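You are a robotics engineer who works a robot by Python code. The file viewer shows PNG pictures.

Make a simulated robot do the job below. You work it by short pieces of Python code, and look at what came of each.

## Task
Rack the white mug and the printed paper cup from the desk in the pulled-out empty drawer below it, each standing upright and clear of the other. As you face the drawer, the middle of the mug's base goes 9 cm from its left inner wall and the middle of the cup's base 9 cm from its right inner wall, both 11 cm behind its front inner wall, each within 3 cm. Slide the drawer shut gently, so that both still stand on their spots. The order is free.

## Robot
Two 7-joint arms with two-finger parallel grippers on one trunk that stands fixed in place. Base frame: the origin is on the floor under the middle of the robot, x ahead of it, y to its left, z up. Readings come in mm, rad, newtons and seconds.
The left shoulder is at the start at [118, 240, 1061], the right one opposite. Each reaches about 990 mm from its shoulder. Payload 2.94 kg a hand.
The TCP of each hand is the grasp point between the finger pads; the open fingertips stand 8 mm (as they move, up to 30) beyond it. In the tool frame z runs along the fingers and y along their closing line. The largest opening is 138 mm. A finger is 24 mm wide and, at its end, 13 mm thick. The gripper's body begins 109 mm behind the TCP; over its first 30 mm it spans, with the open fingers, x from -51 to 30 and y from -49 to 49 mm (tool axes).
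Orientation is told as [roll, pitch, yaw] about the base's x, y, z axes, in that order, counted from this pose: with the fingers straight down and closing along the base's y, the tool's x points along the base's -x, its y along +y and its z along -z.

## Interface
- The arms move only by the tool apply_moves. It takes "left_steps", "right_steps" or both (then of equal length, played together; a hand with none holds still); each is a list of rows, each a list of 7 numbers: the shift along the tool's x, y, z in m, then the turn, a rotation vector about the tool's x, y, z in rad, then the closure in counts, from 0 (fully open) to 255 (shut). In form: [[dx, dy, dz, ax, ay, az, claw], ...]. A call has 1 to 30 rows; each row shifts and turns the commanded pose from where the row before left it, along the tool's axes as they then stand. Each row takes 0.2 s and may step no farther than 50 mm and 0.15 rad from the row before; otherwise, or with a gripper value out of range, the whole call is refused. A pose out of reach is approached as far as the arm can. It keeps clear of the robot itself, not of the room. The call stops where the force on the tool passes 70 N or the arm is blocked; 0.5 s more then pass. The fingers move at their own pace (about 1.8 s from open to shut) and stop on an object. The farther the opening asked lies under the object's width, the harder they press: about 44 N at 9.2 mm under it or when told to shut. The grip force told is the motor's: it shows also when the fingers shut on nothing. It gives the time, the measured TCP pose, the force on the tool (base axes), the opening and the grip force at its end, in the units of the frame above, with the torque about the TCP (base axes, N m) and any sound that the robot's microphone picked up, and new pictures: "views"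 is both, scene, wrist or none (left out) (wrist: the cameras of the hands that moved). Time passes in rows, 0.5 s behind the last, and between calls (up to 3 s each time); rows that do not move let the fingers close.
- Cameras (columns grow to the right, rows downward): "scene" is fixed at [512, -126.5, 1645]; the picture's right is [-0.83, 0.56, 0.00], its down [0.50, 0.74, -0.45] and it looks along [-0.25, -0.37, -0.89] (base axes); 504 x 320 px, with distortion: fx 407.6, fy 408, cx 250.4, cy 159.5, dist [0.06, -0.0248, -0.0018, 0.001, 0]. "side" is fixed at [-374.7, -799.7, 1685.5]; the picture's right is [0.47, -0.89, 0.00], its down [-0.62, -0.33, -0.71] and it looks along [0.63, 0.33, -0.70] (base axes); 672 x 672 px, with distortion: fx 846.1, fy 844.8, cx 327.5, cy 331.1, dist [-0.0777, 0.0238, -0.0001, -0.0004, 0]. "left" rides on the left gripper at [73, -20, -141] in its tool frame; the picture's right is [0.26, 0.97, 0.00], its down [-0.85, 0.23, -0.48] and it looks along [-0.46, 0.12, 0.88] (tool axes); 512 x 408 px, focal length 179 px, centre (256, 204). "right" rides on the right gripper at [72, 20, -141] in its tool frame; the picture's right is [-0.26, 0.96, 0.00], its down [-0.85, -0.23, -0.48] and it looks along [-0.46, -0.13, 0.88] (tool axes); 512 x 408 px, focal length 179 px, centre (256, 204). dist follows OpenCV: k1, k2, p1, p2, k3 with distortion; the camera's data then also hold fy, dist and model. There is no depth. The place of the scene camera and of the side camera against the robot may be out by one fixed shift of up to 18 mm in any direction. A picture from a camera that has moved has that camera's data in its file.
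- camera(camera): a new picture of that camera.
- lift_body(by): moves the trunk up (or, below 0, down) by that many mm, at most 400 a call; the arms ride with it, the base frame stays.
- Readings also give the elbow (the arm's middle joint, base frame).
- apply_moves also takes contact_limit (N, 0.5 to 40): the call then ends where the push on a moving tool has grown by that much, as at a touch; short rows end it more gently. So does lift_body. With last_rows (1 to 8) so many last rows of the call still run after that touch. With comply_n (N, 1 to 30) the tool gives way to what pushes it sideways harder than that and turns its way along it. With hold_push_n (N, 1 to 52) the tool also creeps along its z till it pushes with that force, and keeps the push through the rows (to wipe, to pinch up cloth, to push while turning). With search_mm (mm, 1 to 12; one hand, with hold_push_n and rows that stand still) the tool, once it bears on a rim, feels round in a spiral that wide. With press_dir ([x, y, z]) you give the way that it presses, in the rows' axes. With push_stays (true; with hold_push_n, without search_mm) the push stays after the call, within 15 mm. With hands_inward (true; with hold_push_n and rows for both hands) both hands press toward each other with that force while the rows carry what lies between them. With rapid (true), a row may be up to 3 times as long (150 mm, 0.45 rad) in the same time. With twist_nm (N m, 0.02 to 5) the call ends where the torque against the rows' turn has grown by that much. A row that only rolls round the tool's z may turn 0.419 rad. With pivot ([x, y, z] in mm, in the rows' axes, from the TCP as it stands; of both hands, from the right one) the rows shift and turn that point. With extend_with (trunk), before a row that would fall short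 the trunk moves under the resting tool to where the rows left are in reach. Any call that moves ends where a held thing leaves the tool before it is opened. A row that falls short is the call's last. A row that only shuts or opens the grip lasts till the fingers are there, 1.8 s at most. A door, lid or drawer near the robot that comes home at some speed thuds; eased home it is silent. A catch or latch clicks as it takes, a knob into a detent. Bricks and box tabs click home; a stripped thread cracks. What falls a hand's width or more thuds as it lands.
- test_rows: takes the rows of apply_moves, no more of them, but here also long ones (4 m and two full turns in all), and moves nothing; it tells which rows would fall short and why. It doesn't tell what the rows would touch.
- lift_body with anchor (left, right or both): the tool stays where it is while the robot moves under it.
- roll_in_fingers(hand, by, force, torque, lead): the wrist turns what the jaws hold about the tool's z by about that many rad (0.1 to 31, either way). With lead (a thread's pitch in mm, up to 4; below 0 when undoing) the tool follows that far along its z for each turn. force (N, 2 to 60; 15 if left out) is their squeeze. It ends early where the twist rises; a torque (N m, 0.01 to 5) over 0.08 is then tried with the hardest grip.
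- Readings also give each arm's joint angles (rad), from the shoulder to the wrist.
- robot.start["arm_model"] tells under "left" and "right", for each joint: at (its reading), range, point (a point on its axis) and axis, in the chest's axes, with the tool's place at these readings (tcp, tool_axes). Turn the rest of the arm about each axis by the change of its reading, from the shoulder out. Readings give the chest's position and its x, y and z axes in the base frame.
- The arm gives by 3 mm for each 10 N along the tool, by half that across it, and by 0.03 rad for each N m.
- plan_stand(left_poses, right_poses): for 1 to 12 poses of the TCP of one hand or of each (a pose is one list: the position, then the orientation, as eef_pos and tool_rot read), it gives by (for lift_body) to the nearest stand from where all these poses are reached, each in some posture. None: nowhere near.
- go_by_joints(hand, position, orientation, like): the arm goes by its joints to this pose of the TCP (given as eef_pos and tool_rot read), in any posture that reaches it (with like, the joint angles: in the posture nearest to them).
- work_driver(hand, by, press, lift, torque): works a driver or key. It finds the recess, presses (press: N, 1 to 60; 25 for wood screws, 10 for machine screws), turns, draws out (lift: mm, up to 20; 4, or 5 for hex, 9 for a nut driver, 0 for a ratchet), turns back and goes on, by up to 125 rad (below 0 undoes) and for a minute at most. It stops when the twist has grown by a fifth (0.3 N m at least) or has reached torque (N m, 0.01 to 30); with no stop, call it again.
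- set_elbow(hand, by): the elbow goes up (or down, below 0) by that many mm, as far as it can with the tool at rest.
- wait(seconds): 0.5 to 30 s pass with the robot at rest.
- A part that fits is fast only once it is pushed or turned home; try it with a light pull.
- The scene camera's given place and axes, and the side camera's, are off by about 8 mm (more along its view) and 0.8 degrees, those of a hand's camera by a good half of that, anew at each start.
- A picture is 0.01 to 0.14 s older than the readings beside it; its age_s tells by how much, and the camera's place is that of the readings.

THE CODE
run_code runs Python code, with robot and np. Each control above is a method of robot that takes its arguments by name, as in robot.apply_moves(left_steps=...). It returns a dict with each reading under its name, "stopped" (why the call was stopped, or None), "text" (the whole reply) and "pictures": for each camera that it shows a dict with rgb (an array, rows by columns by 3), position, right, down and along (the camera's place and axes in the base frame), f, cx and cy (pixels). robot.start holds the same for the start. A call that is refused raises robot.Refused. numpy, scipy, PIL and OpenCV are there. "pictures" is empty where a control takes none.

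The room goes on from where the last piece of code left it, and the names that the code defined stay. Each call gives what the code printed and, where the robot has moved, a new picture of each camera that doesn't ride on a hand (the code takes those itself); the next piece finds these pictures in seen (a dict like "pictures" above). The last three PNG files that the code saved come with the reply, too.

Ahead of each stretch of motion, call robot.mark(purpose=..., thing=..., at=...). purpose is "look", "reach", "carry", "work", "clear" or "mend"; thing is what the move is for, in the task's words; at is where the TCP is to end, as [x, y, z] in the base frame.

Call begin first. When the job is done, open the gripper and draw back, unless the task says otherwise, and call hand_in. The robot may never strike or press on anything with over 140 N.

Request:
begin()

```text
The code runs in /workdir/runs/start0.
time_s: 0.0
left_eef_pos: [508.3, -37.7, 1066.7]
left_tool_rot: [-0.001, 0.001, 0.002]
left_wrist_force: [0.4, 0.4, 0.4]
left_ft_torque: [0.01, 0.01, -0.04]
left_finger_gap: 138.0
left_finger_force: 0.1
left_joint angles: [1.99, 0.606, -0.939, 1.424, -1.335, 1.997, -1.789]
left_elbow: [475.8, 272.9, 1173.8]
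right_eef_pos: [343.3, -476.9, 1040.6]
right_tool_rot: [0.002, -0.001, 0.002]
right_wrist_force: [-0.2, -0.4, 0.3]
right_ft_torque: [-0.01, 0.0, 0.02]
right_finger_gap: 137.9
right_finger_force: 0.1
right_joint angles: [1.012, 2.555, -0.534, 2.238, 2.45, -1.499, 0.279]
right_elbow: [-14.1, -490.8, 1297.8]
trunk travel left (down, up): [-212.0, 523.0]
chest position: [74.2, 0.3, 1040.9]
chest axes: [[0.9789, 0.0003, -0.2041], [-0.0002, 1.0, 0.0003], [0.2041, -0.0003, 0.9789]]
at 0 s; pictures: scene, side
```

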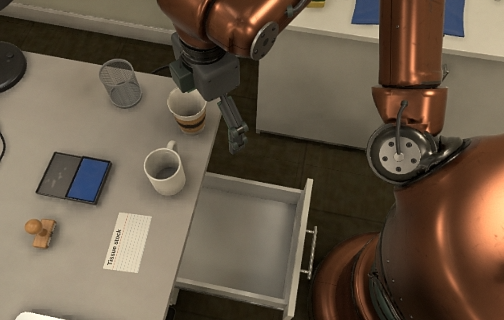

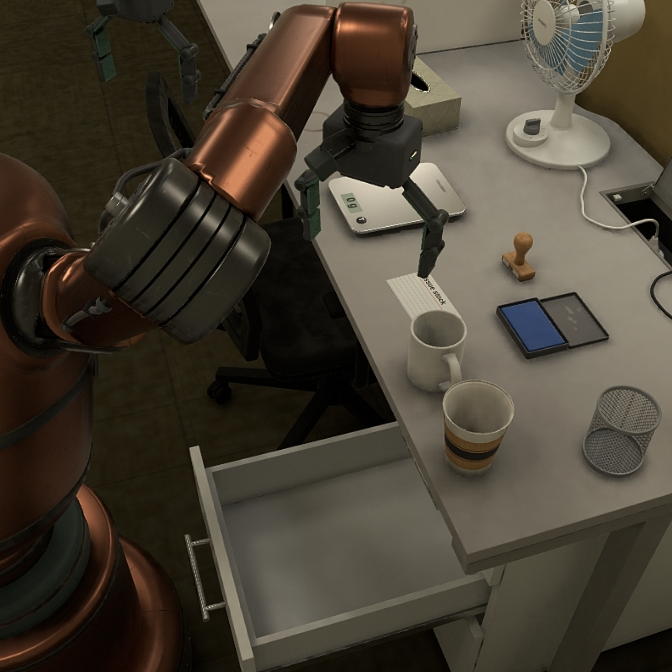

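```python
from PIL import Image
import cv2, json
print(robot.start.keys())
for k,v in robot.start['pictures'].items():
    print(k,{a:b for a,b in v.items() if a!='rgb'})
print(robot.start['arm_model'])
P0={}
for c in ['scene','side','left','right']:
    r=robot.camera(camera=c)
    P0[c]=r['pictures'][c]
    print(c,{a:b for a,b in P0[c].items() if a!='rgb'})
def save(p,name,s=2,box=None):
    im=Image.fromarray(np.asarray(p['rgb']).astype(np.uint8))
    if box: im=im.crop(box)
    im=im.resize((int(im.width*s),int(im.height*s)),Image.BICUBIC)
    im.save(name)
save(P0['scene'],'scene0.png',3)
save(P0['right'],'right0.png',2.5)
save(P0['left'],'left0.png',2.5)
```

```text
dict_keys(['stopped', 'text', 'time_s', 'left_eef_pos', 'left_tool_rot', 'left_wrist_force', 'left_ft_torque', 'left_finger_gap', 'left_finger_force', 'left_joint angles', 'left_elbow', 'right_eef_pos', 'right_tool_rot', 'right_wrist_force', 'right_ft_torque', 'right_finger_gap', 'right_finger_force', 'right_joint angles', 'right_elbow', 'trunk travel left (down, up)', 'chest position', 'chest axes', 'pictures', 'arm_model'])
scene {'position': array([ 512. , -126.5, 1645. ]), 'right': array([-0.8272,  0.562 ,  0.    ]), 'down': array([ 0.5026,  0.7398, -0.4472]), 'along': array([-0.2513, -0.3699, -0.8944]), 'f': 407.6, 'cx': 250.4, 'cy': 159.5, 'fy': 408.0, 'dist': array([ 0.06  , -0.0248, -0.0018,  0.001 ,  0.    ]), 'model': 'radial', 'age_s': 0.033}
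right {'position': array([ 271.5, -458.2, 1179.8]), 'right': array([0.2616, 0.9652, 0.0021]), 'down': array([ 0.849 , -0.2312,  0.4751]), 'along': array([ 0.4591, -0.1225, -0.8799]), 'f': 179.1, 'cx': 256.0, 'cy': 204.0, 'age_s': 0.046}
left {'position': array([ 436.6,  -57.9, 1209.3]), 'right': array([-0.265 ,  0.9643,  0.0014]), 'down': array([0.8482, 0.2323, 0.4761]), 'along': array([ 0.4588,  0.1274, -0.8793]), 'f': 179.1, 'cx': 256.0, 'cy': 204.0, 'age_s': 0.037}
side {'position': array([-374.7, -799.7, 1685.5]), 'right': array([ 0.4657, -0.885 ,  0.    ]), 'down': array([-0.6239, -0.3283, -0.7092]), 'along': array([ 0.6276,  0.3302, -0.705 ]), 'f': 846.1, 'cx': 327.5, 'cy': 331.1, 'fy': 844.8, 'dist': array([-0.0777,  0.0238, -0.0001, -0.0004,  0.    ]), 'model': 'radial', 'age_s': 0.041}
{'left': {'at': [1.9895, 0.60493, -0.93899, 1.42349, -1.33465, 1.99701, -1.78931], 'range': [[-1.15192, 2.96706], [-0.40143, 2.56563], [-2.56563, 2.56563], [0.03491, 2.51327], [-2.86234, 2.86234], [-2.00713, 2.00713], [-3.00197, 3.00197]], 'point': [[19.6, 175.2, 0.0], [39.6, 240.1, 29.4], [137.5, 259.5, 81.0], [365.2, 275.4, 213.5], [404.7, 186.8, 275.5], [367.8, -36.2, 367.2], [379.0, -36.3, 313.3]], 'axis': [[0.0, -0.9554, -0.2952], [-0.4069, -0.2697, 0.8727], [-0.8713, -0.1724, -0.4595], [0.4904, -0.342, -0.8016], [-0.1092, 0.8885, -0.4458], [0.9554, 0.2176, 0.1998], [-0.2048, 0.0007, 0.9788]], 'slides': [False, False, False, False, False, False, False], 'tcp': [420.4, -36.4, 115.6], 'tool_axes': [[-0.9788, -0.0009, -0.2048], [-0.0007, 1.0, -0.0009], [0.2048, -0.0007, -0.9788]]}, 'right': {'at': [1.01159, 2.55534, -0.53372, 2.23734, 2.44992, -1.49976, 0.27908], 'range': [[-1.15192, 2.96706], [-0.40143, 2.56563], [-2.56563, 2.56563], [0.03491, 2.51327], [-2.86234, 2.86234], [-2.00713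, 2.00713], [-3.00197, 3.00197]], 'point': [[19.6, -174.6, 0.1], [38.1, -245.5, 10.0], [-22.1, -317.5, 71.7], [-137.6, -490.3, 234.5], [-30.0, -478.8, 273.7], [211.6, -476.9, 307.0], [222.9, -476.9, 253.2]], 'axis': [[-0.0002, -0.9553, 0.2958], [-0.5303, -0.2507, -0.8099], [-0.5362, -0.6408, 0.5494], [-0.2956, 0.7522, 0.5889], [0.9529, 0.2757, 0.1261], [0.2707, -0.9611, 0.0557], [0.2039, 0.0007, -0.979]], 'slides': [False, False, False, False, False, False, False], 'tcp': [264.0, -476.8, 55.4], 'tool_axes': [[-0.979, -0.0009, -0.2039], [-0.001, 1.0, 0.0004], [0.2039, 0.0007, -0.979]]}}
scene {'position': array([ 512. , -126.5, 1645. ]), 'right': array([-0.8272,  0.562 ,  0.    ]), 'down': array([ 0.5026,  0.7398, -0.4472]), 'along': array([-0.2513, -0.3699, -0.8944]), 'f': 407.6, 'cx': 250.4, 'cy': 159.5, 'fy': 408.0, 'dist': array([ 0.06  , -0.0248, -0.0018,  0.001 ,  0.    ]), 'model': 'radial', 'age_s': 0.033}
side {'position': array([-374.7, -799.7, 1685.5]), 'right': array([ 0.4657, -0.885 ,  0.    ]), 'down': array([-0.6239, -0.3283, -0.7092]), 'along': array([ 0.6276,  0.3302, -0.705 ]), 'f': 846.1, 'cx': 327.5, 'cy': 331.1, 'fy': 844.8, 'dist': array([-0.0777,  0.0238, -0.0001, -0.0004,  0.    ]), 'model': 'radial', 'age_s': 0.041}
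left {'position': array([ 436.6,  -57.9, 1209.3]), 'right': array([-0.265 ,  0.9643,  0.0014]), 'down': array([0.8482, 0.2323, 0.4761]), 'along': array([ 0.4588,  0.1274, -0.8793]), 'f': 179.1, 'cx': 256.0, 'cy': 204.0, 'age_s': 0.037}
right {'position': array([ 271.5, -458.2, 1179.8]), 'right': array([0.2616, 0.9652, 0.0021]), 'down': array([ 0.849 , -0.2312,  0.4751]), 'along': array([ 0.4591, -0.1225, -0.8799]), 'f': 179.1, 'cx': 256.0, 'cy': 204.0, 'age_s': 0.046}
at 0 s; pictures: scene0.png, right0.png, left0.png
```

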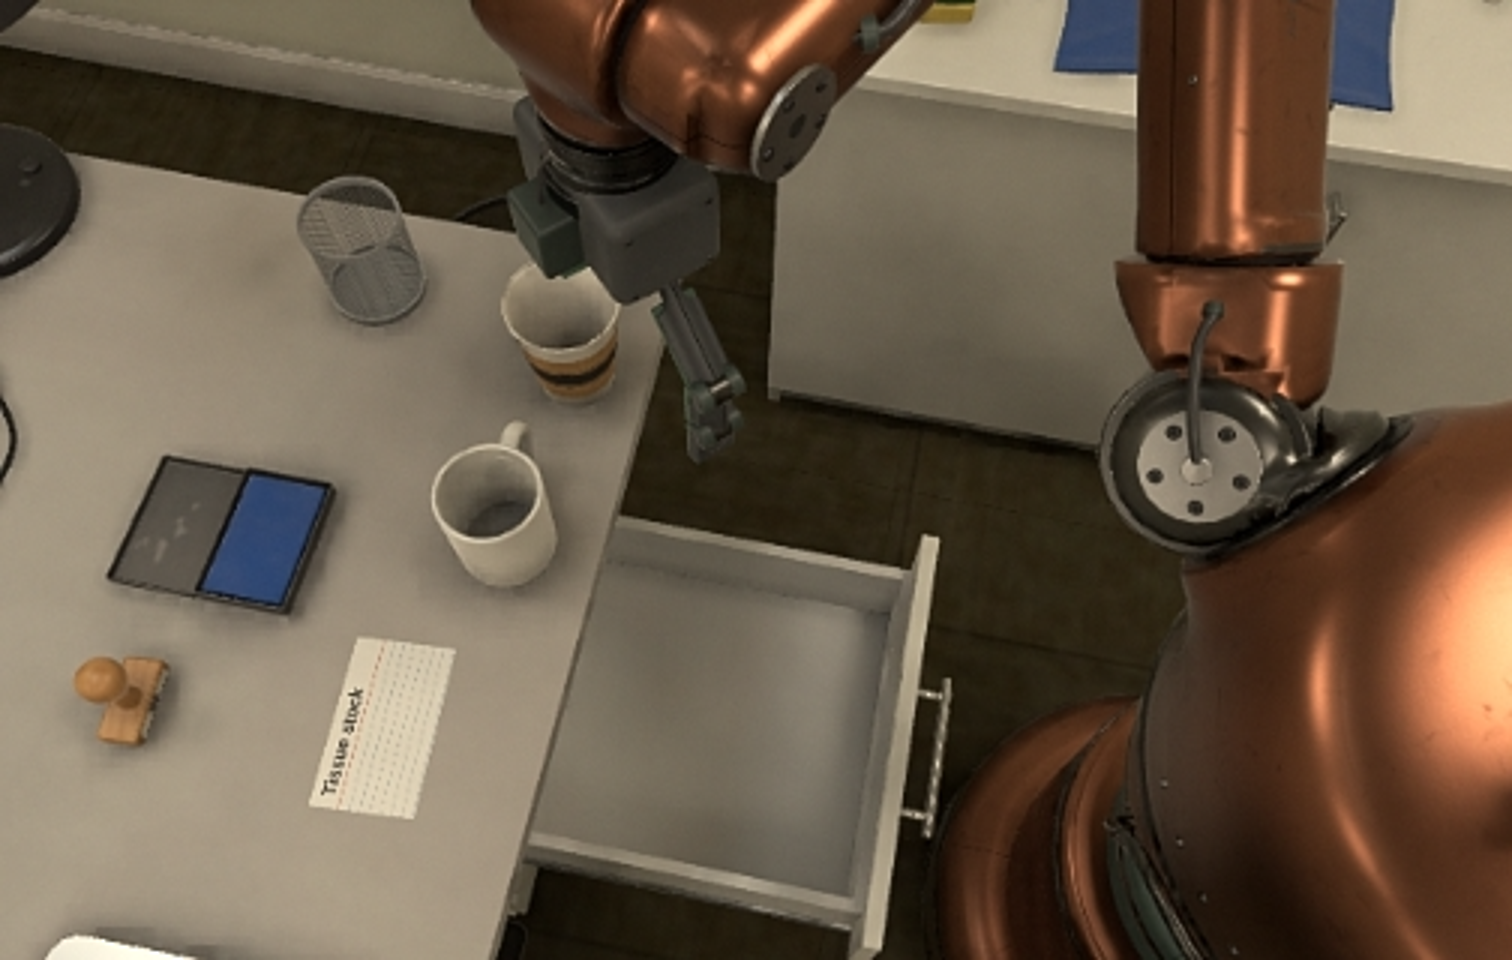

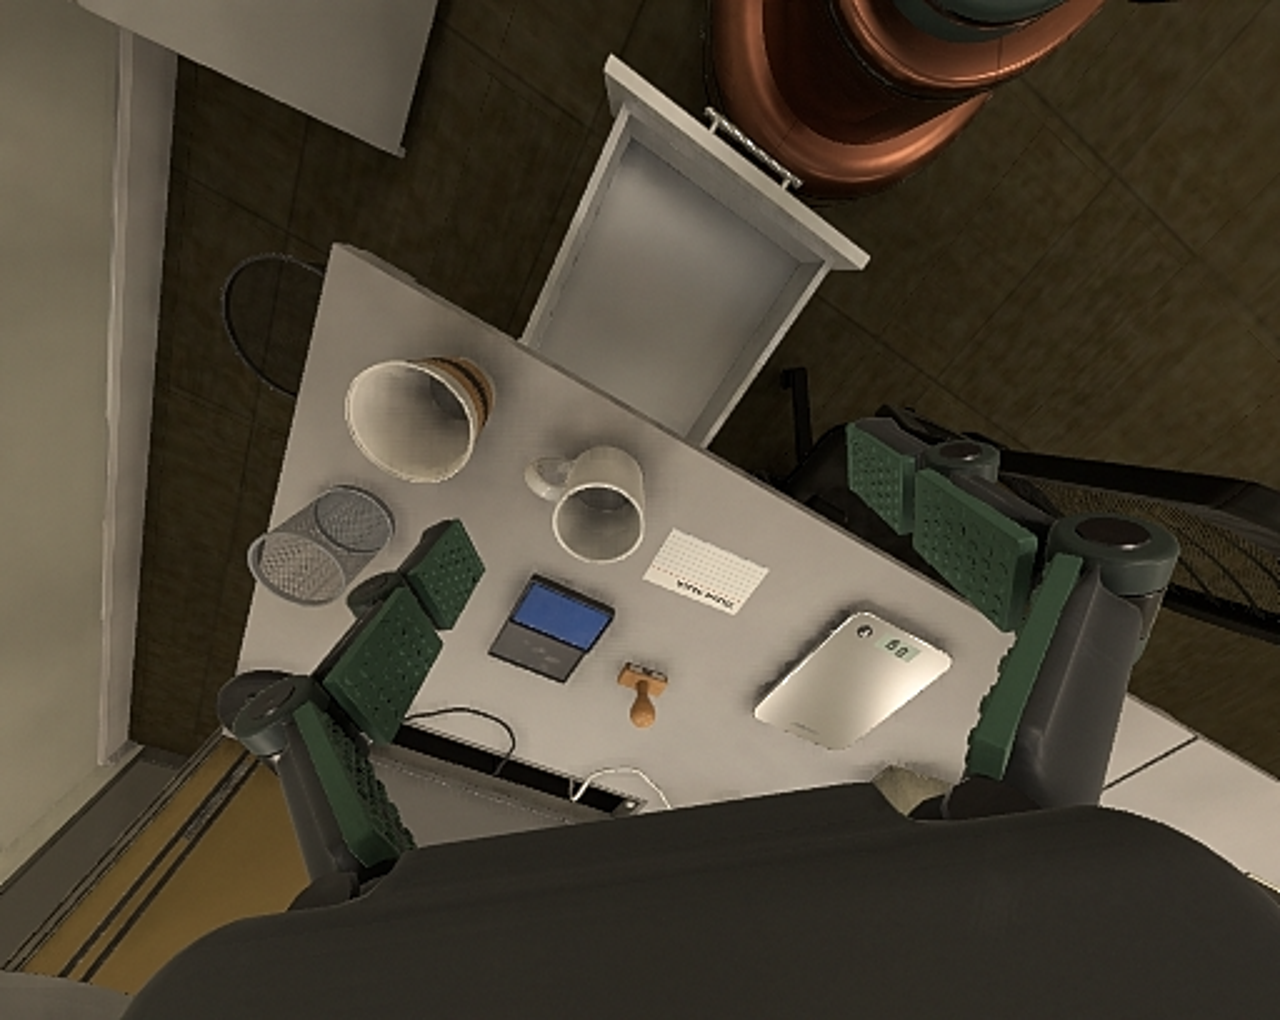

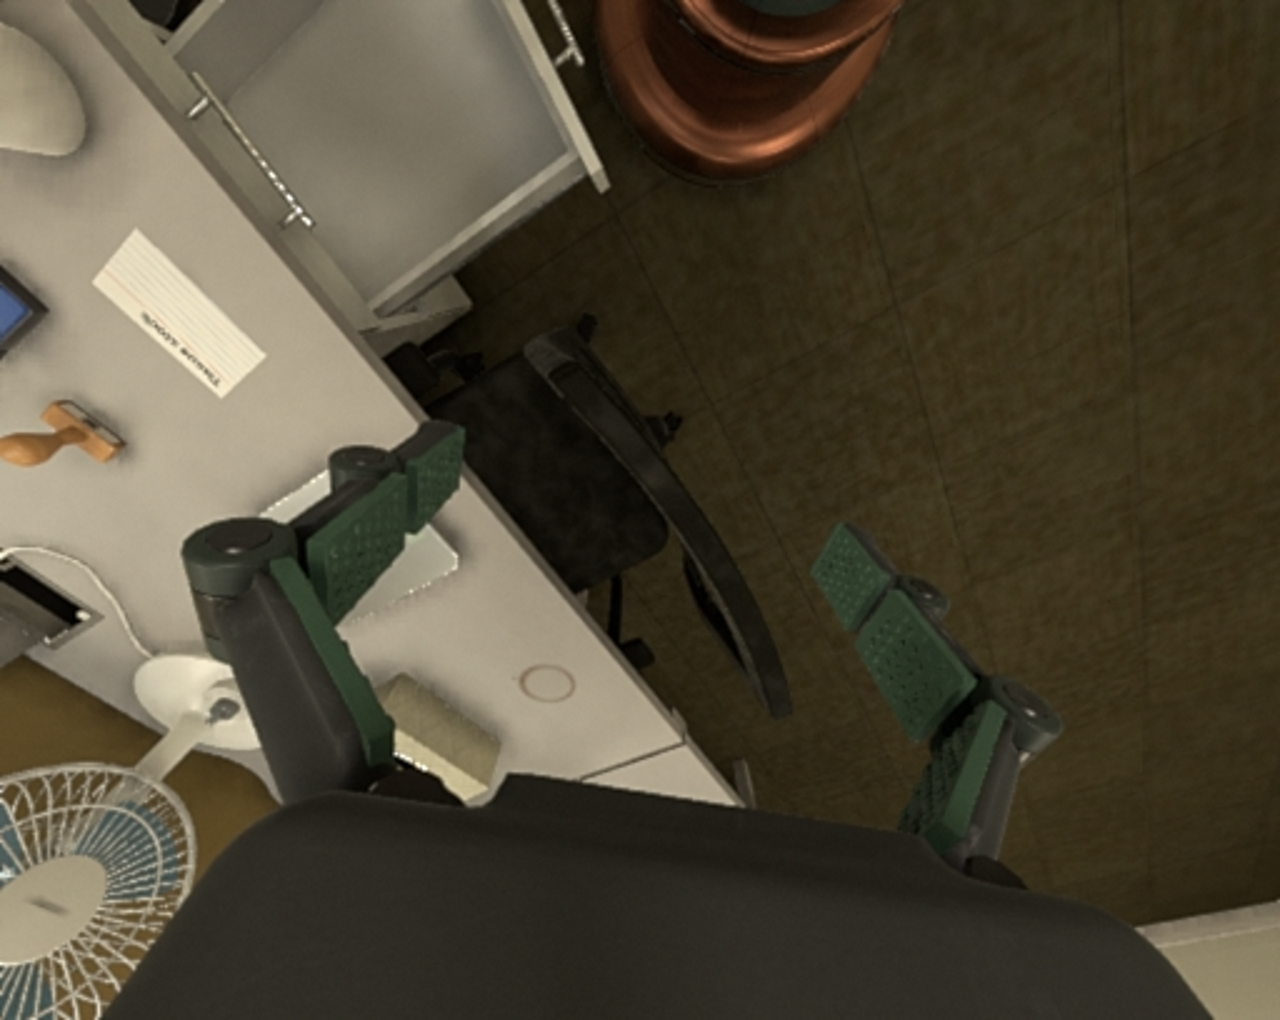

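```python
save(P0['side'],'side0a.png',4,(170,380,520,672))
save(P0['side'],'side0b.png',4,(370,260,672,590))
save(P0['right'],'right0a.png',5,(120,10,360,260))
```

```text
at 0 s; pictures: side0a.png, side0b.png, right0a.png
```

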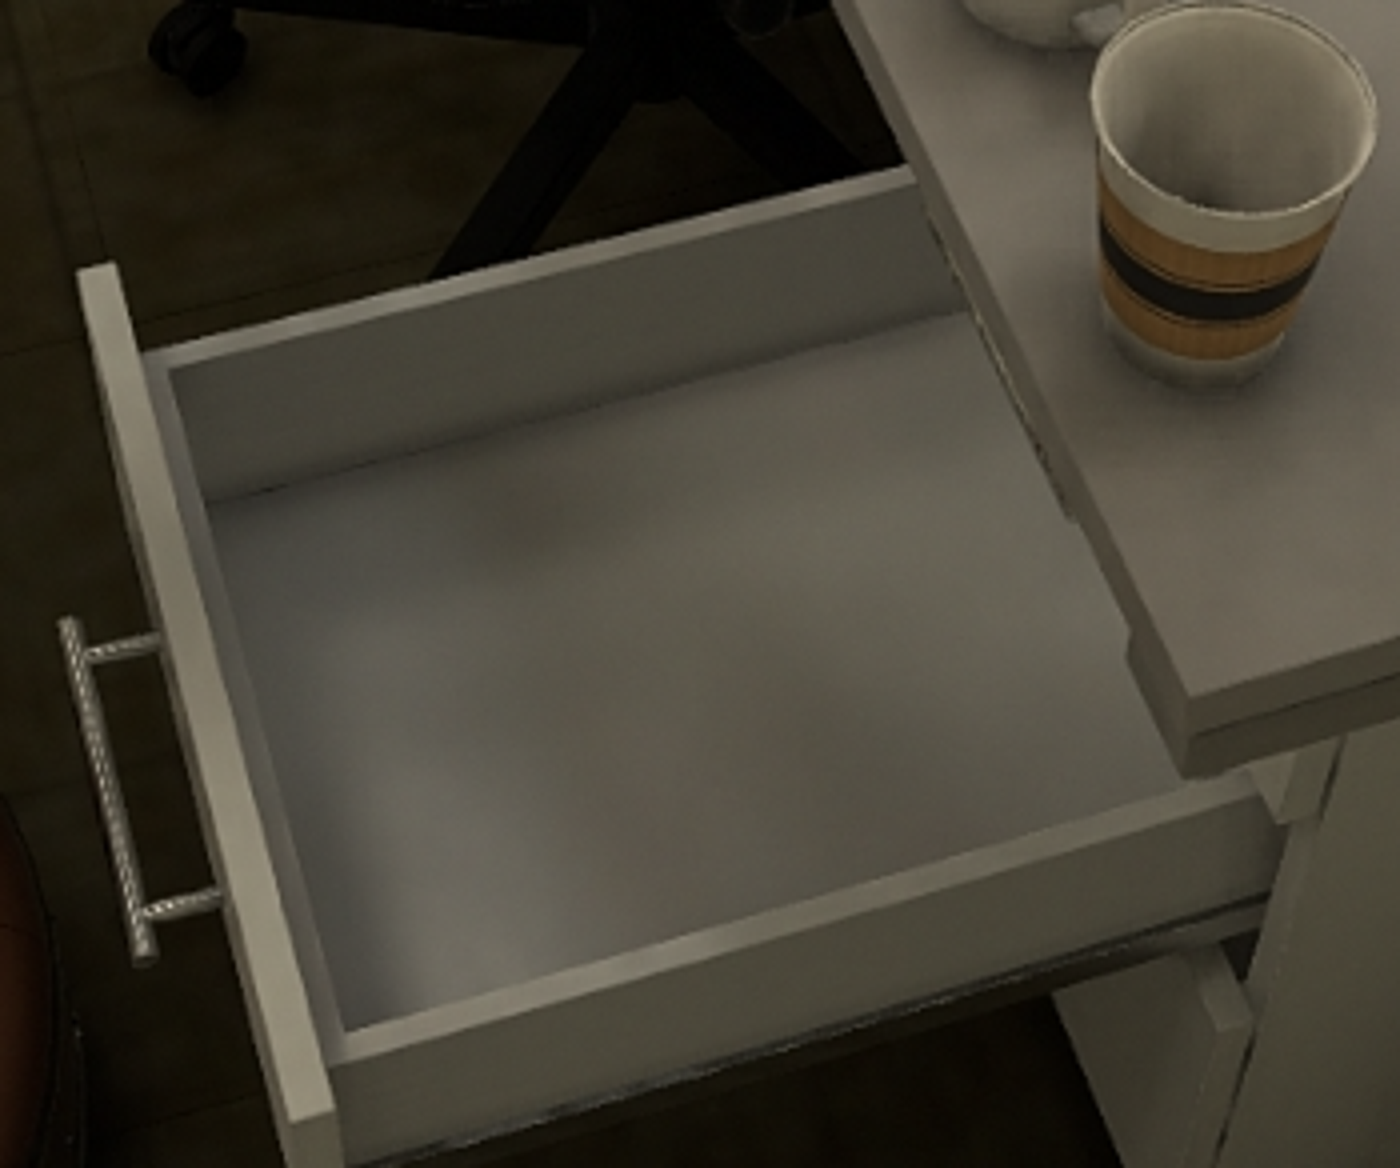

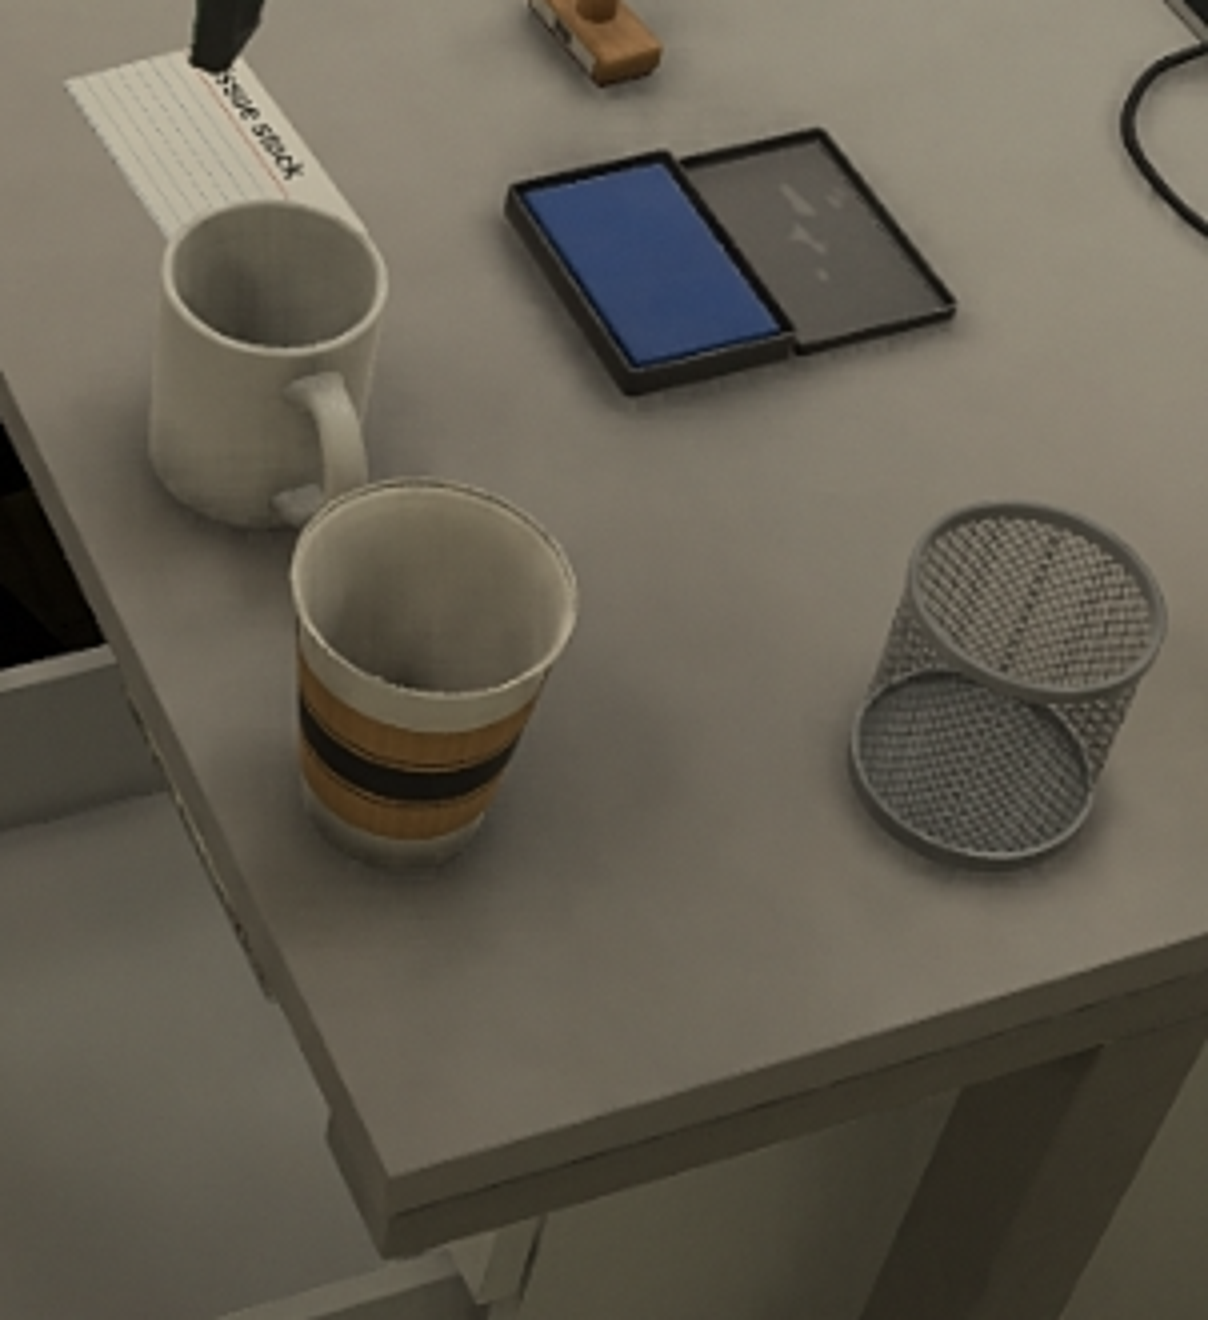

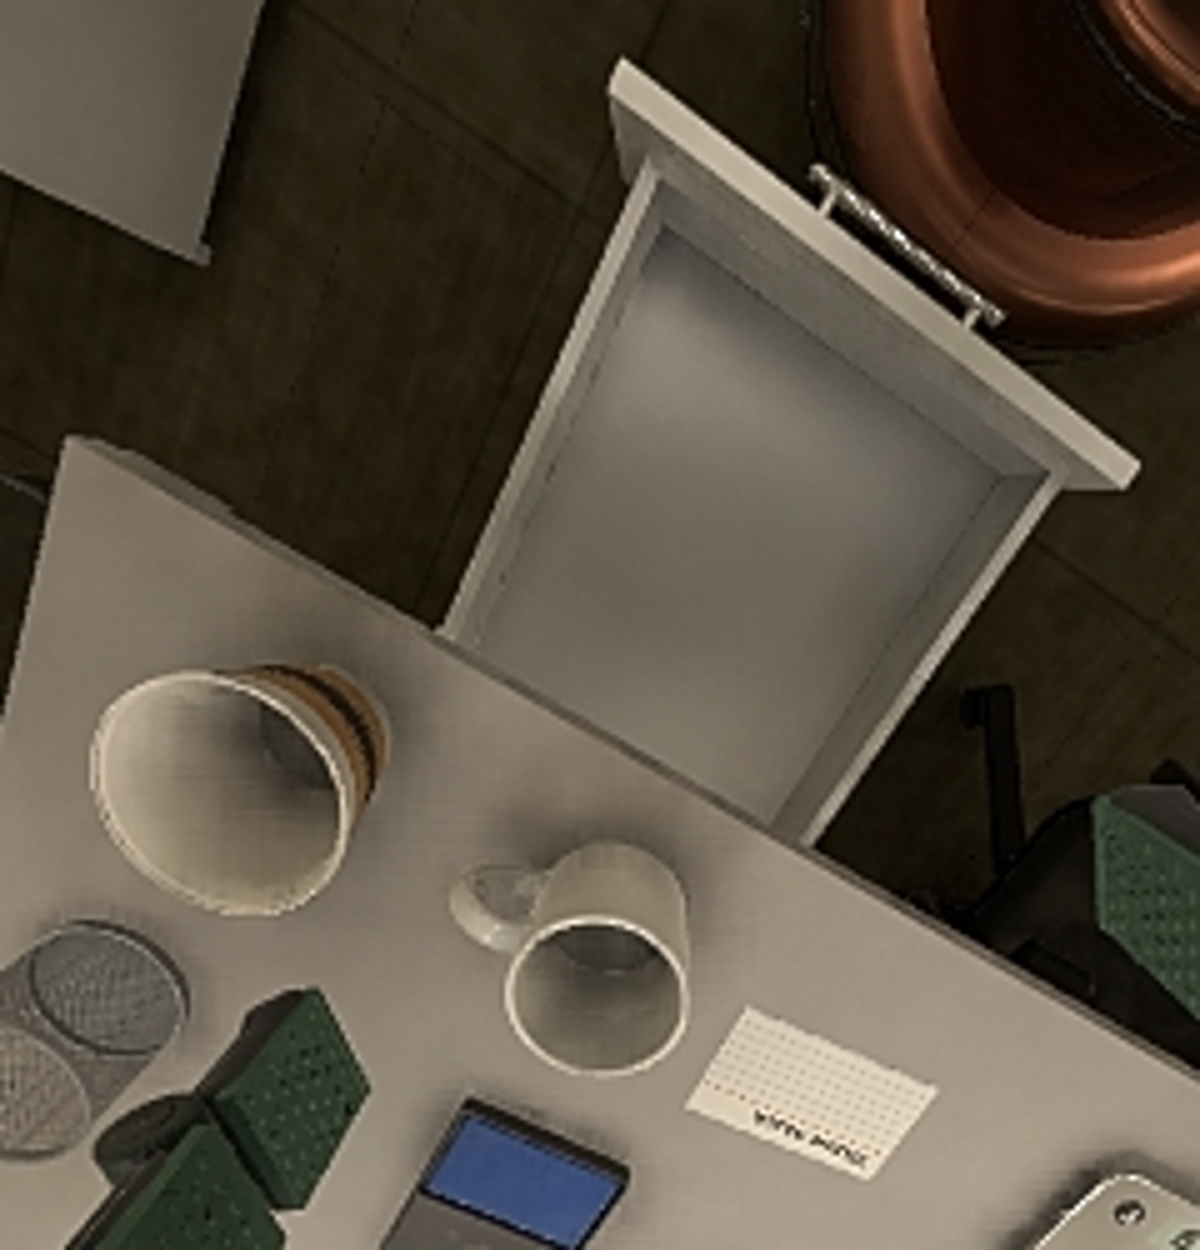

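```python
save(P0['scene'],'scene0a.png',7,(160,160,330,320))
save(P0['scene'],'scene0b.png',6,(25,50,230,280))
save(P0['left'],'left0a.png',5,(0,0,260,200))
```

```text
at 0 s; pictures: scene0a.png, scene0b.png, left0a.png
```

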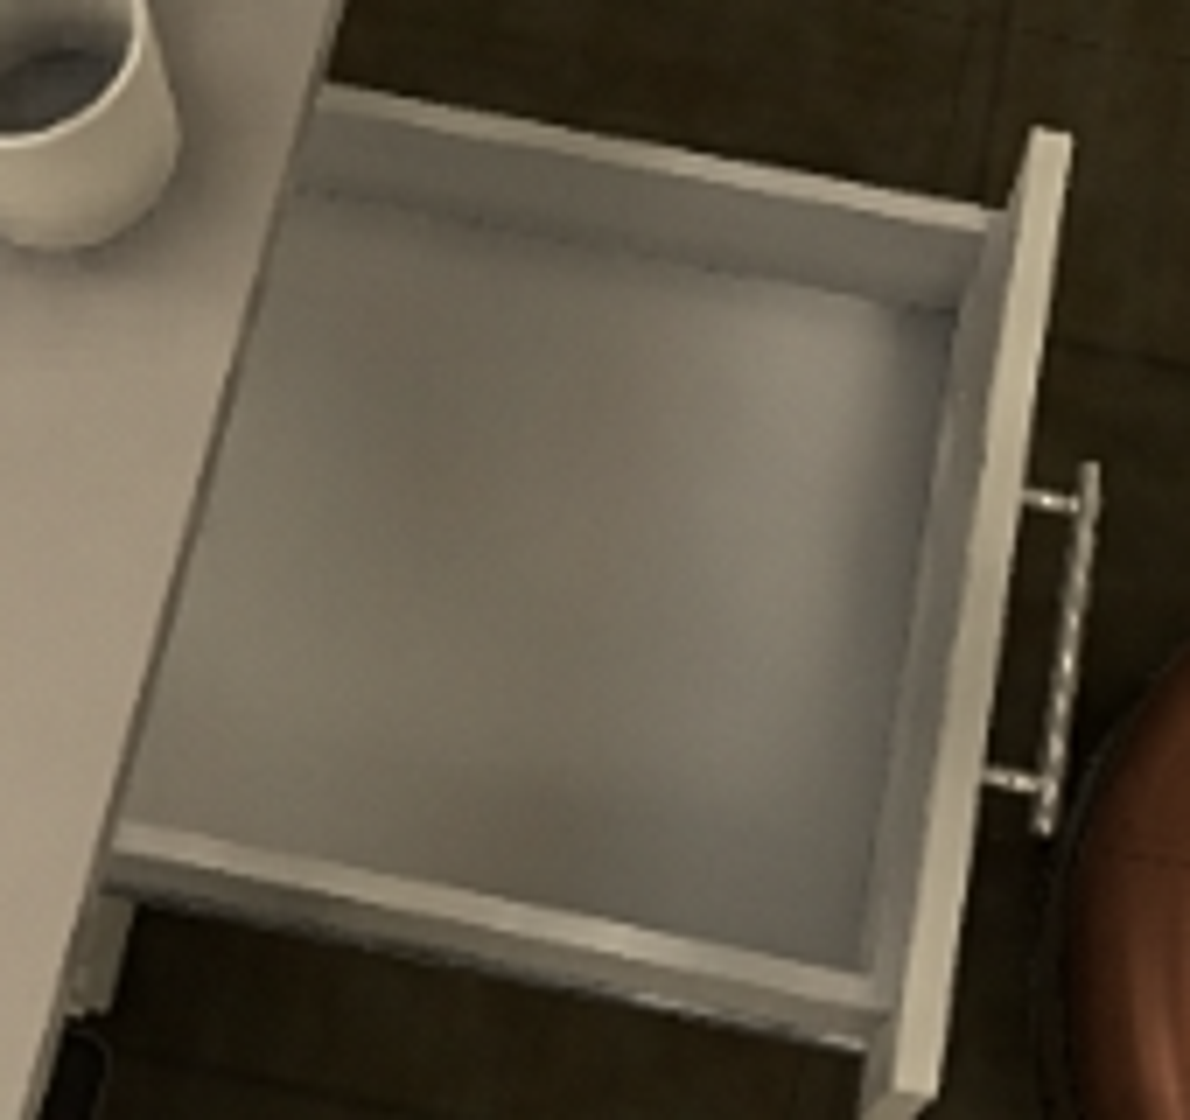

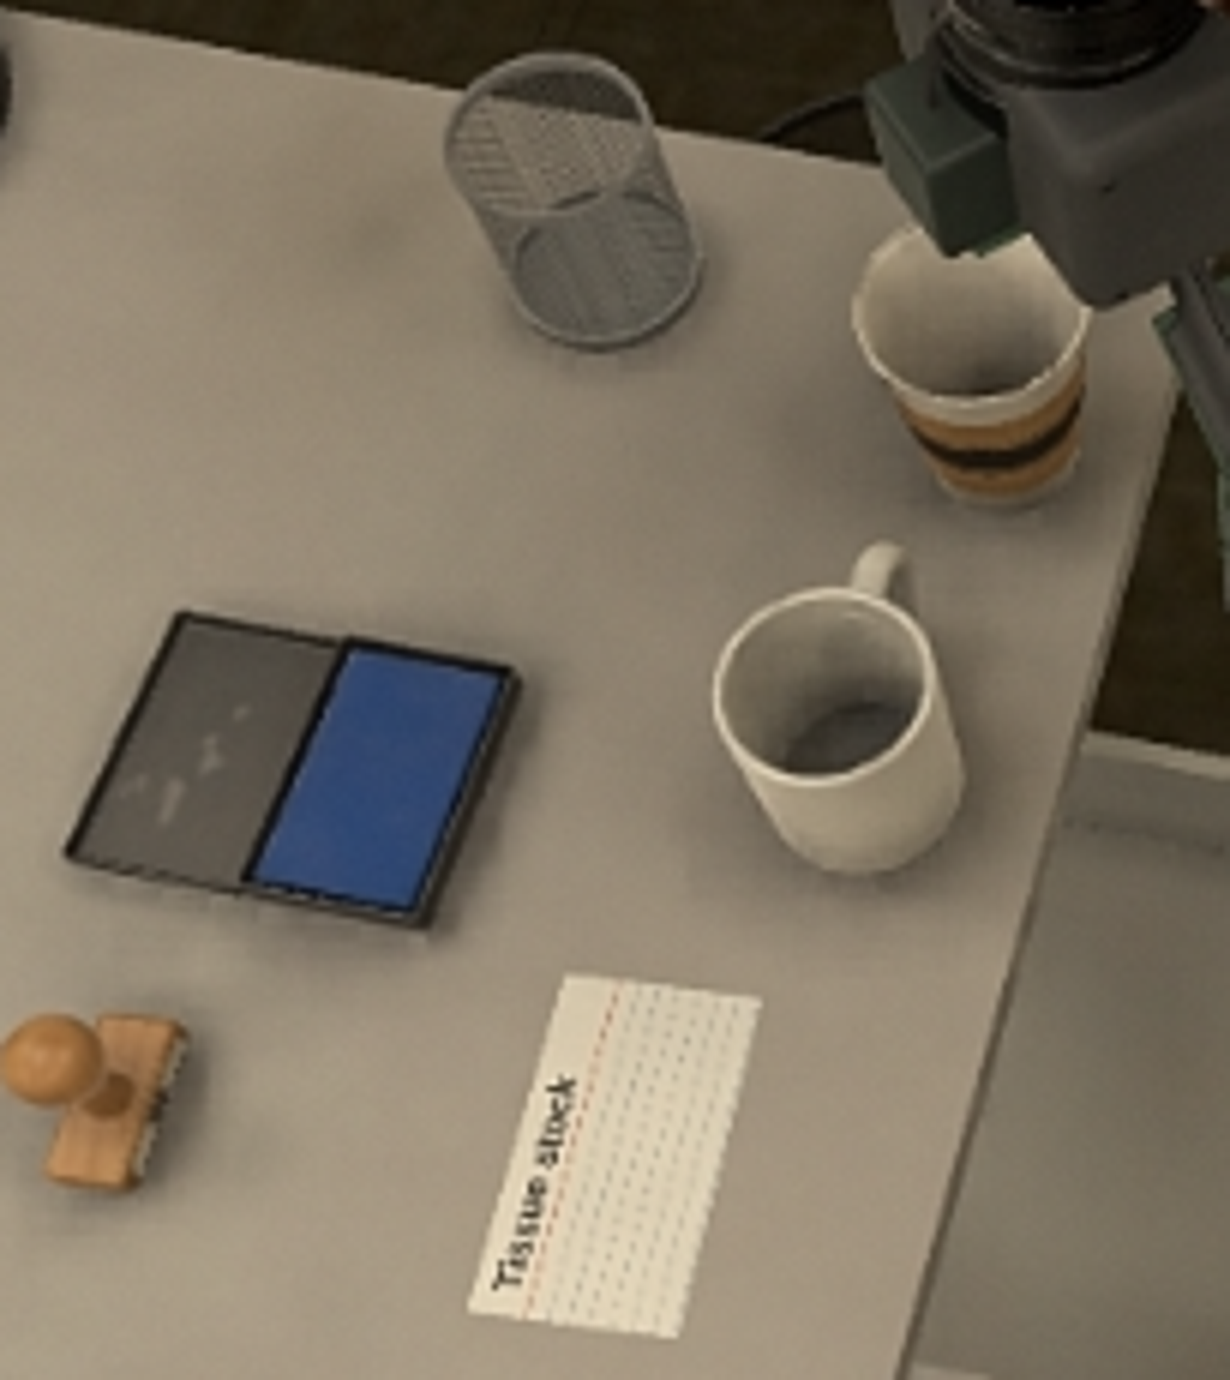

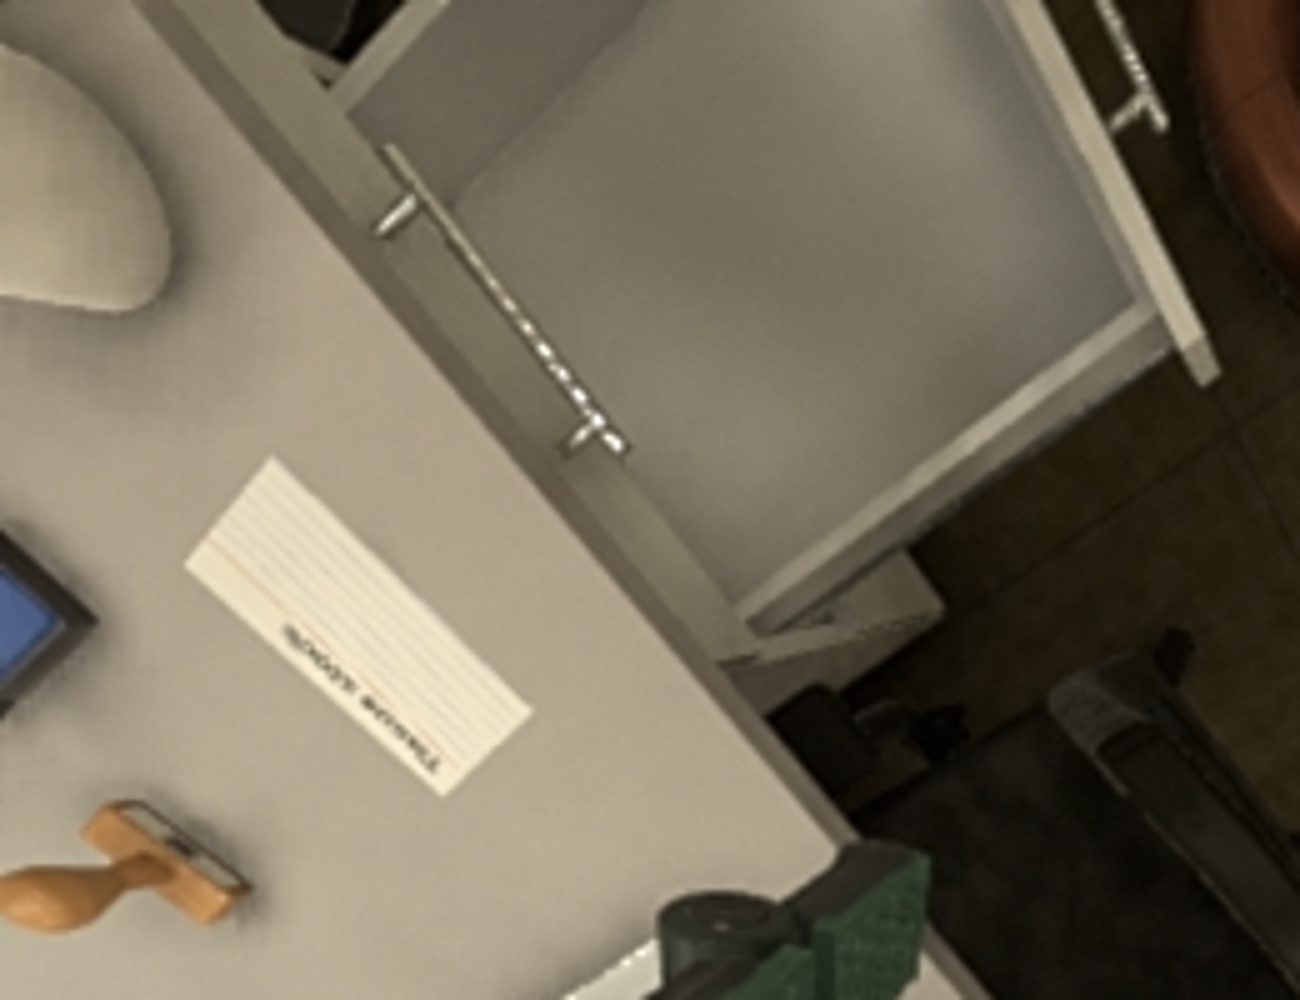

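```python
from scipy.spatial.transform import Rotation as Rot
from scipy.optimize import least_squares
np.set_printoptions(precision=1,suppress=True,linewidth=160)
def camR(p):
    R=np.array([p['right'],p['down'],p['along']],float)
    U,_,V=np.linalg.svd(R); return U@V
def proj(p,X,d=None):
    X=np.atleast_2d(X).astype(float)
    R=camR(p); C=np.array(p['position'],float)
    if d is not None:
        C=C+R.T@d[:3]; R=Rot.from_rotvec(d[3:6]).as_matrix()@R
    Y=(X-C)@R.T
    x=Y[:,0]/Y[:,2]; y=Y[:,1]/Y[:,2]
    if 'dist' in p and p['dist'] is not None:
        k1,k2,p1,p2,k3=p['dist']; r2=x*x+y*y; f=1+k1*r2+k2*r2**2+k3*r2**3
        x,y=x*f+2*p1*x*y+p2*(r2+2*x*x), y*f+p1*(r2+2*y*y)+2*p2*x*y
    return np.stack([p['f']*x+p['cx'],p.get('fy',p['f'])*y+p['cy']],1)
def ray(p,uv,d=None):
    R=camR(p); C=np.array(p['position'],float)
    if d is not None:
        C=C+R.T@d[:3]; R=Rot.from_rotvec(d[3:6]).as_matrix()@R
    K=np.array([[p['f'],0,p['cx']],[0,p.get('fy',p['f']),p['cy']],[0,0,1.]])
    dist=np.array(p.get('dist',np.zeros(5)),float)
    xy=cv2.undistortPoints(np.array(uv,float).reshape(-1,1,2),K,dist).reshape(-1,2)
    D=np.c_[xy,np.ones(len(xy))]@R
    return C,D/np.linalg.norm(D,axis=1,keepdims=True)
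def onz(p,uv,z,d=None):
    C,D=ray(p,uv,d); return C+D*((z-C[2])/D[:,2])[:,None]
def tri(lst):
    A=np.zeros((3,3));b=np.zeros(3)
    for C,D in lst:
        D=D.ravel();M=np.eye(3)-np.outer(D,D);A+=M;b+=M@C
    return np.linalg.solve(A,b)
def Z(cam,s,x0,y0): return lambda u,v:(cam,np.array([x0+u/s,y0+v/s]))
sa=Z('side',4,170,380); sb=Z('side',4,370,260); ra=Z('right',5,120,10); r0=Z('right',2.5,0,0)
ca=Z('scene',7,160,160); cb=Z('scene',6,25,50); la=Z('left',5,0,0)
obs={
'FLo':[sa(78,270),ra(1141,466),ca(937,1093),la(1205,338)],
'FLi':[sa(115,263),ra(1124,488),ca(893,1088),la(1182,352)],
'FRo':[sa(292,1122),ra(623,57),ca(1073,133)],
'FRi':[sa(332,1113),ra(609,90),ca(1035,127)],
'BLtop':[sa(170,371),ra(1048,473),ca(868,977),la(1137,303)],
'BRtop':[sa(345,1033),ra(661,176),ca(987,232)],
'BLfl':[sa(207,503),ra(1003,476)],
'BRfl':[ra(664,226),ca(957,313)],
'hL':[sa(68,620),ra(1001,320),ca(1043,832),la(1163,128)],
'hR':[sa(146,960),ra(813,170),ca(1091,464)],
'hLp':[sa(77,659),ra(978,303),ca(1050,786),la(1145,97)],
'hRp':[sa(136,914),ra(835,187),ca(1086,506)],
'c1':[cb(565,974),ra(686,1106),la(185,566)],
'c2':[cb(763,998),ra(748,1006),la(272,455)],
'c3':[cb(678,1338),ra(938,1088),la(533,711),sb(65,82)],
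'c4':[cb(467,1311),ra(870,1180),la(443,798)],
'desk':[sb(388,1180),ra(67,438)],
'ink1':[sb(524,194),cb(412,908),ra(582,1247)],
'ink2':[sb(637,366),cb(503,680),ra(474,1117)],
'ink3':[sb(781,328),cb(353,651),ra(426,1187)],
'ink4':[sb(662,163),cb(254,878)],
'lid1':[sb(953,305),cb(180,613),r0(488,652)],
'lid2':[sb(820,130),cb(65,853),r0(565,682)],
}
obs['ink1']=[sb(524,194),cb(412,908),ra(619,1180),la(58,620)]
obs['ink4']=[sb(662,163),cb(254,878),ra(578,1248)]
for k,o in obs.items():
    X=tri([ray(P0[c],uv) for c,uv in o])
    print(k,X,[ (c,(proj(P0[c],X)[0]-uv).round(1).tolist()) for c,uv in o])
```

```text
FLo [ 341.6 -144.5  457.4] [('side', [2.4, -1.5]), ('right', [-1.3, -0.6]), ('scene', [5.0, 3.1]), ('left', [-2.6, 1.0])]
FLi [ 353.4 -156.6  456.4] [('side', [2.3, -1.5]), ('right', [-1.4, -0.3]), ('scene', [5.0, 2.5]), ('left', [-2.1, 1.2])]
FRo [  47.3 -438.8  456.3] [('side', [2.3, -2.4]), ('right', [-2.6, 1.1]), ('scene', [3.0, 1.6])]
FRi [  58.5 -450.7  454.5] [('side', [3.1, -2.4]), ('right', [-2.4, 1.0]), ('scene', [3.2, 1.7])]
BLtop [ 332.1 -196.7  424.9] [('side', [2.4, -1.4]), ('right', [-1.2, -0.4]), ('scene', [5.0, 2.3]), ('left', [-2.2, 1.6])]
BRtop [  98.4 -429.9  426.2] [('side', [2.7, -2.3]), ('right', [-2.2, 0.9]), ('scene', [3.0, 1.6])]
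BLfl [ 337.8 -190.7  303.2] [('side', [-1.8, -0.6]), ('right', [-0.9, 0.5])]
BRfl [ 117.5 -426.9  374. ] [('right', [-0.1, 1.8]), ('scene', [1.4, -0.4])]
hL [ 226.5 -205.7  373.3] [('side', [2.6, -2.0]), ('right', [-1.5, -0.6]), ('scene', [4.9, 2.0]), ('left', [-2.0, 2.0])]
hR [ 109.2 -325.3  370.7] [('side', [3.5, -2.7]), ('right', [-2.3, 0.6]), ('scene', [3.5, 1.8])]
hLp [ 212.4 -220.1  371.7] [('side', [2.8, -1.8]), ('right', [-1.4, -0.4]), ('scene', [4.5, 2.0]), ('left', [-1.7, 1.5])]
hRp [ 123.4 -311.5  372.7] [('side', [3.6, -2.4]), ('right', [-2.0, 0.8]), ('scene', [3.5, 1.5])]
c1 [ 584.4 -543.8  749.7] [('scene', [2.5, 3.2]), ('right', [-1.8, 0.1]), ('left', [-3.0, 0.7])]
c2 [ 526.  -492.3  751.8] [('scene', [2.9, 2.9]), ('right', [-1.8, 0.2]), ('left', [-3.0, 0.8])]
c3 [ 609.  -395.8  752.4] [('scene', [3.7, 3.3]), ('right', [-1.1, 0.0]), ('left', [-2.8, 0.5]), ('side', [1.7, -0.1])]
c4 [ 668.2 -447.4  751.1] [('scene', [2.8, 3.7]), ('right', [-1.6, -0.1]), ('left', [-3.1, 0.7])]
desk [ 188.8 -698.9  747.9] [('side', [-0.8, 0.3]), ('right', [-0.2, 0.5])]
ink1 [ 618.7 -591.9  764.5] [('side', [1.7, 0.8]), ('scene', [2.8, 3.5]), ('right', [-0.8, 0.5]), ('left', [-3.9, 0.1])]
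ink2 [ 548.4 -660.6  768.6] [('side', [1.4, -1.4]), ('scene', [2.4, 2.5]), ('right', [-2.0, 0.8])]
ink3 [ 590.4 -704.9  770.5] [('side', [1.9, -0.7]), ('scene', [2.6, 2.0]), ('right', [-1.1, 1.1])]
ink4 [ 660.3 -634.5  770.8] [('side', [1.5, -1.6]), ('scene', [3.0, 2.6]), ('right', [-1.8, 0.9])]
lid1 [ 639.6 -761.2  765.1] [('side', [2.3, -0.5]), ('scene', [3.0, 2.2]), ('right', [-1.0, 1.4])]
lid2 [ 714.8 -686.   766.1] [('side', [1.9, -1.3]), ('scene', [3.3, 2.7]), ('right', [-1.5, 1.1])]
at 0 s; pictures: none, as the robot has not moved
```

```python
cams=dict(P0)
obs.pop('BLfl',None)
sig={'scene':(12,0.012),'side':(12,0.012)}
def BA(obs,cams,levels,verbose=True):
    names=list(obs); cn=list(cams)
    X0=np.array([tri([ray(cams[c],uv) for c,uv in obs[k]]) for k in names])
    def unpack(v): return {c:v[6*i:6*i+6] for i,c in enumerate(cn)}, dict(zip(names,v[6*len(cn):].reshape(-1,3)))
    def res(v):
        D,X=unpack(v); r=[]
        for k in names:
            for c,uv in obs[k]: r+=list((proj(cams[c],X[k],D[c])[0]-uv)/0.4)
        for c in cn:
            s=sig.get(c,(3,0.005)); r+=list(D[c][:3]/s[0])+list(D[c][3:]/s[1])
        for L in levels:
            z=np.array([X[k][2] for k in L]); r+=list((z-z.mean())/0.5)
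        return np.array(r)
    s=least_squares(res,np.r_[np.zeros(6*len(cn)),X0.ravel()],loss='soft_l1',x_scale='jac')
    D,X=unpack(s.x)
    cov=np.linalg.pinv(s.jac.T@s.jac); _,S=unpack(np.sqrt(np.diag(cov)))
    if verbose:
        for c in cn: print(c,D[c][:3],np.degrees(D[c][3:]).round(2).tolist())
        for k in names: print(k,X[k],S[k],[(c,(proj(cams[c],X[k],D[c])[0]-uv).round(1).tolist()) for c,uv in obs[k]])
    return D,X
levels=[['FLo','FLi','FRo','FRi'],['BLtop','BRtop'],['hL','hR','hLp','hRp'],['c1','c2','c3','c4','desk'],['ink1','ink2','ink3','ink4']]
D,X=BA(obs,cams,levels)
```

```text
scene [-0.3 -0.9 -5.8] [0.52, -0.61, 0.73]
side [-3.4  0.5  5.9] [-0.07, -0.07, -0.22]
left [-0.4  0.6  0.5] [0.26, 0.14, -0.12]
right [-0.5 -0.8 -0.5] [-0.13, -0.16, 0.24]
FLo [ 340.5 -138.   455. ] [3.7 3.7 7.9] [('side', [-0.0, 0.1]), ('right', [0.0, -0.1]), ('scene', [-0.2, 0.6]), ('left', [-0.3, -0.2])]
FLi [ 352.1 -150.3  454.9] [3.7 3.6 7.9] [('side', [-0.1, -0.1]), ('right', [-0.1, 0.2]), ('scene', [0.0, -0.1]), ('left', [0.0, -0.1])]
FRo [  44.5 -432.2  455.1] [4.3 3.8 7.9] [('side', [-0.3, 0.2]), ('right', [-0.3, 0.4]), ('scene', [-0.1, 0.2])]
FRi [  55.3 -443.8  454.8] [4.2 3.8 7.9] [('side', [0.1, -0.2]), ('right', [-0.1, -0.1]), ('scene', [0.4, -0.0])]
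BLtop [ 330.6 -190.5  424. ] [3.7 3.5 8.3] [('side', [0.0, -0.2]), ('right', [0.1, -0.0]), ('scene', [0.3, -0.3]), ('left', [-0.2, 0.2])]
BRtop [  95.5 -422.8  424.3] [4.1 3.7 8.3] [('side', [-0.1, 0.2]), ('right', [-0.0, 0.3]), ('scene', [-0.1, 0.1])]
BRfl [  98.4 -422.7  319.6] [ 4.8  4.1 12.7] [('right', [0.0, -0.2]), ('scene', [-0.3, 0.1])]
hL [ 224.8 -199.   370.7] [3.9 3.7 8.9] [('side', [0.2, 0.1]), ('right', [-0.0, -0.2]), ('scene', [0.1, -0.0]), ('left', [0.1, 0.5])]
hR [ 105.4 -317.8  370.5] [4.1 3.7 8.9] [('side', [0.0, -0.3]), ('right', [-0.2, -0.2]), ('scene', [0.1, -0.1])]
hLp [ 210.7 -213.4  370.5] [3.9 3.7 8.9] [('side', [0.3, -0.1]), ('right', [0.2, -0.1]), ('scene', [-0.1, -0.1]), ('left', [0.4, -0.2])]
hRp [ 120.  -303.3  370.7] [4.1 3.7 8.9] [('side', [0.0, 0.2]), ('right', [0.2, 0.2]), ('scene', [0.0, 0.0])]
c1 [ 582.5 -536.3  751.3] [4.  3.8 5. ] [('scene', [0.0, -0.1]), ('right', [0.1, 0.0]), ('left', [-0.0, 0.1])]
c2 [ 524.6 -486.4  751.4] [3.6 3.4 5. ] [('scene', [0.1, -0.1]), ('right', [-0.2, -0.0]), ('left', [0.2, 0.1])]
c3 [ 608.6 -390.9  751.2] [4.1 3.1 5. ] [('scene', [-0.0, -0.1]), ('right', [-0.1, 0.2]), ('left', [0.0, -0.0]), ('side', [-0.1, -0.1])]
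c4 [ 666.3 -440.6  751.4] [4.5 3.4 5. ] [('scene', [-0.0, 0.1]), ('right', [-0.1, -0.1]), ('left', [0.0, -0.1])]
desk [ 187.7 -695.7  751.2] [3.5 4.6 5. ] [('side', [0.2, -0.1]), ('right', [0.1, -0.3])]
ink1 [ 618.2 -586.4  763.4] [4.3 4.1 5.2] [('side', [-0.1, 0.3]), ('scene', [-0.2, 0.0]), ('right', [0.5, 0.3]), ('left', [-0.2, -0.1])]
ink2 [ 548.5 -655.6  763.3] [3.9 4.4 5.2] [('side', [-0.2, -0.2]), ('scene', [-0.2, -0.1]), ('right', [-0.4, -0.2])]
ink3 [ 592.1 -699.3  763.6] [4.2 4.8 5.2] [('side', [-0.0, 0.4]), ('scene', [-0.2, -0.1]), ('right', [0.9, 0.0])]
ink4 [ 662.  -629.7  763.4] [4.6 4.4 5.2] [('side', [-0.0, -0.1]), ('scene', [-0.0, 0.2]), ('right', [-0.5, -0.2])]
lid1 [ 641.5 -755.1  758.5] [4.6 5.3 5.4] [('side', [0.1, 0.1]), ('scene', [0.2, -0.1]), ('right', [0.9, 0.4])]
lid2 [ 717.1 -680.7  758.5] [5.  4.9 5.4] [('side', [0.1, -0.1]), ('scene', [0.2, 0.2]), ('right', [-0.1, 0.0])]
at 0 s; pictures: none, as the robot has not moved
```

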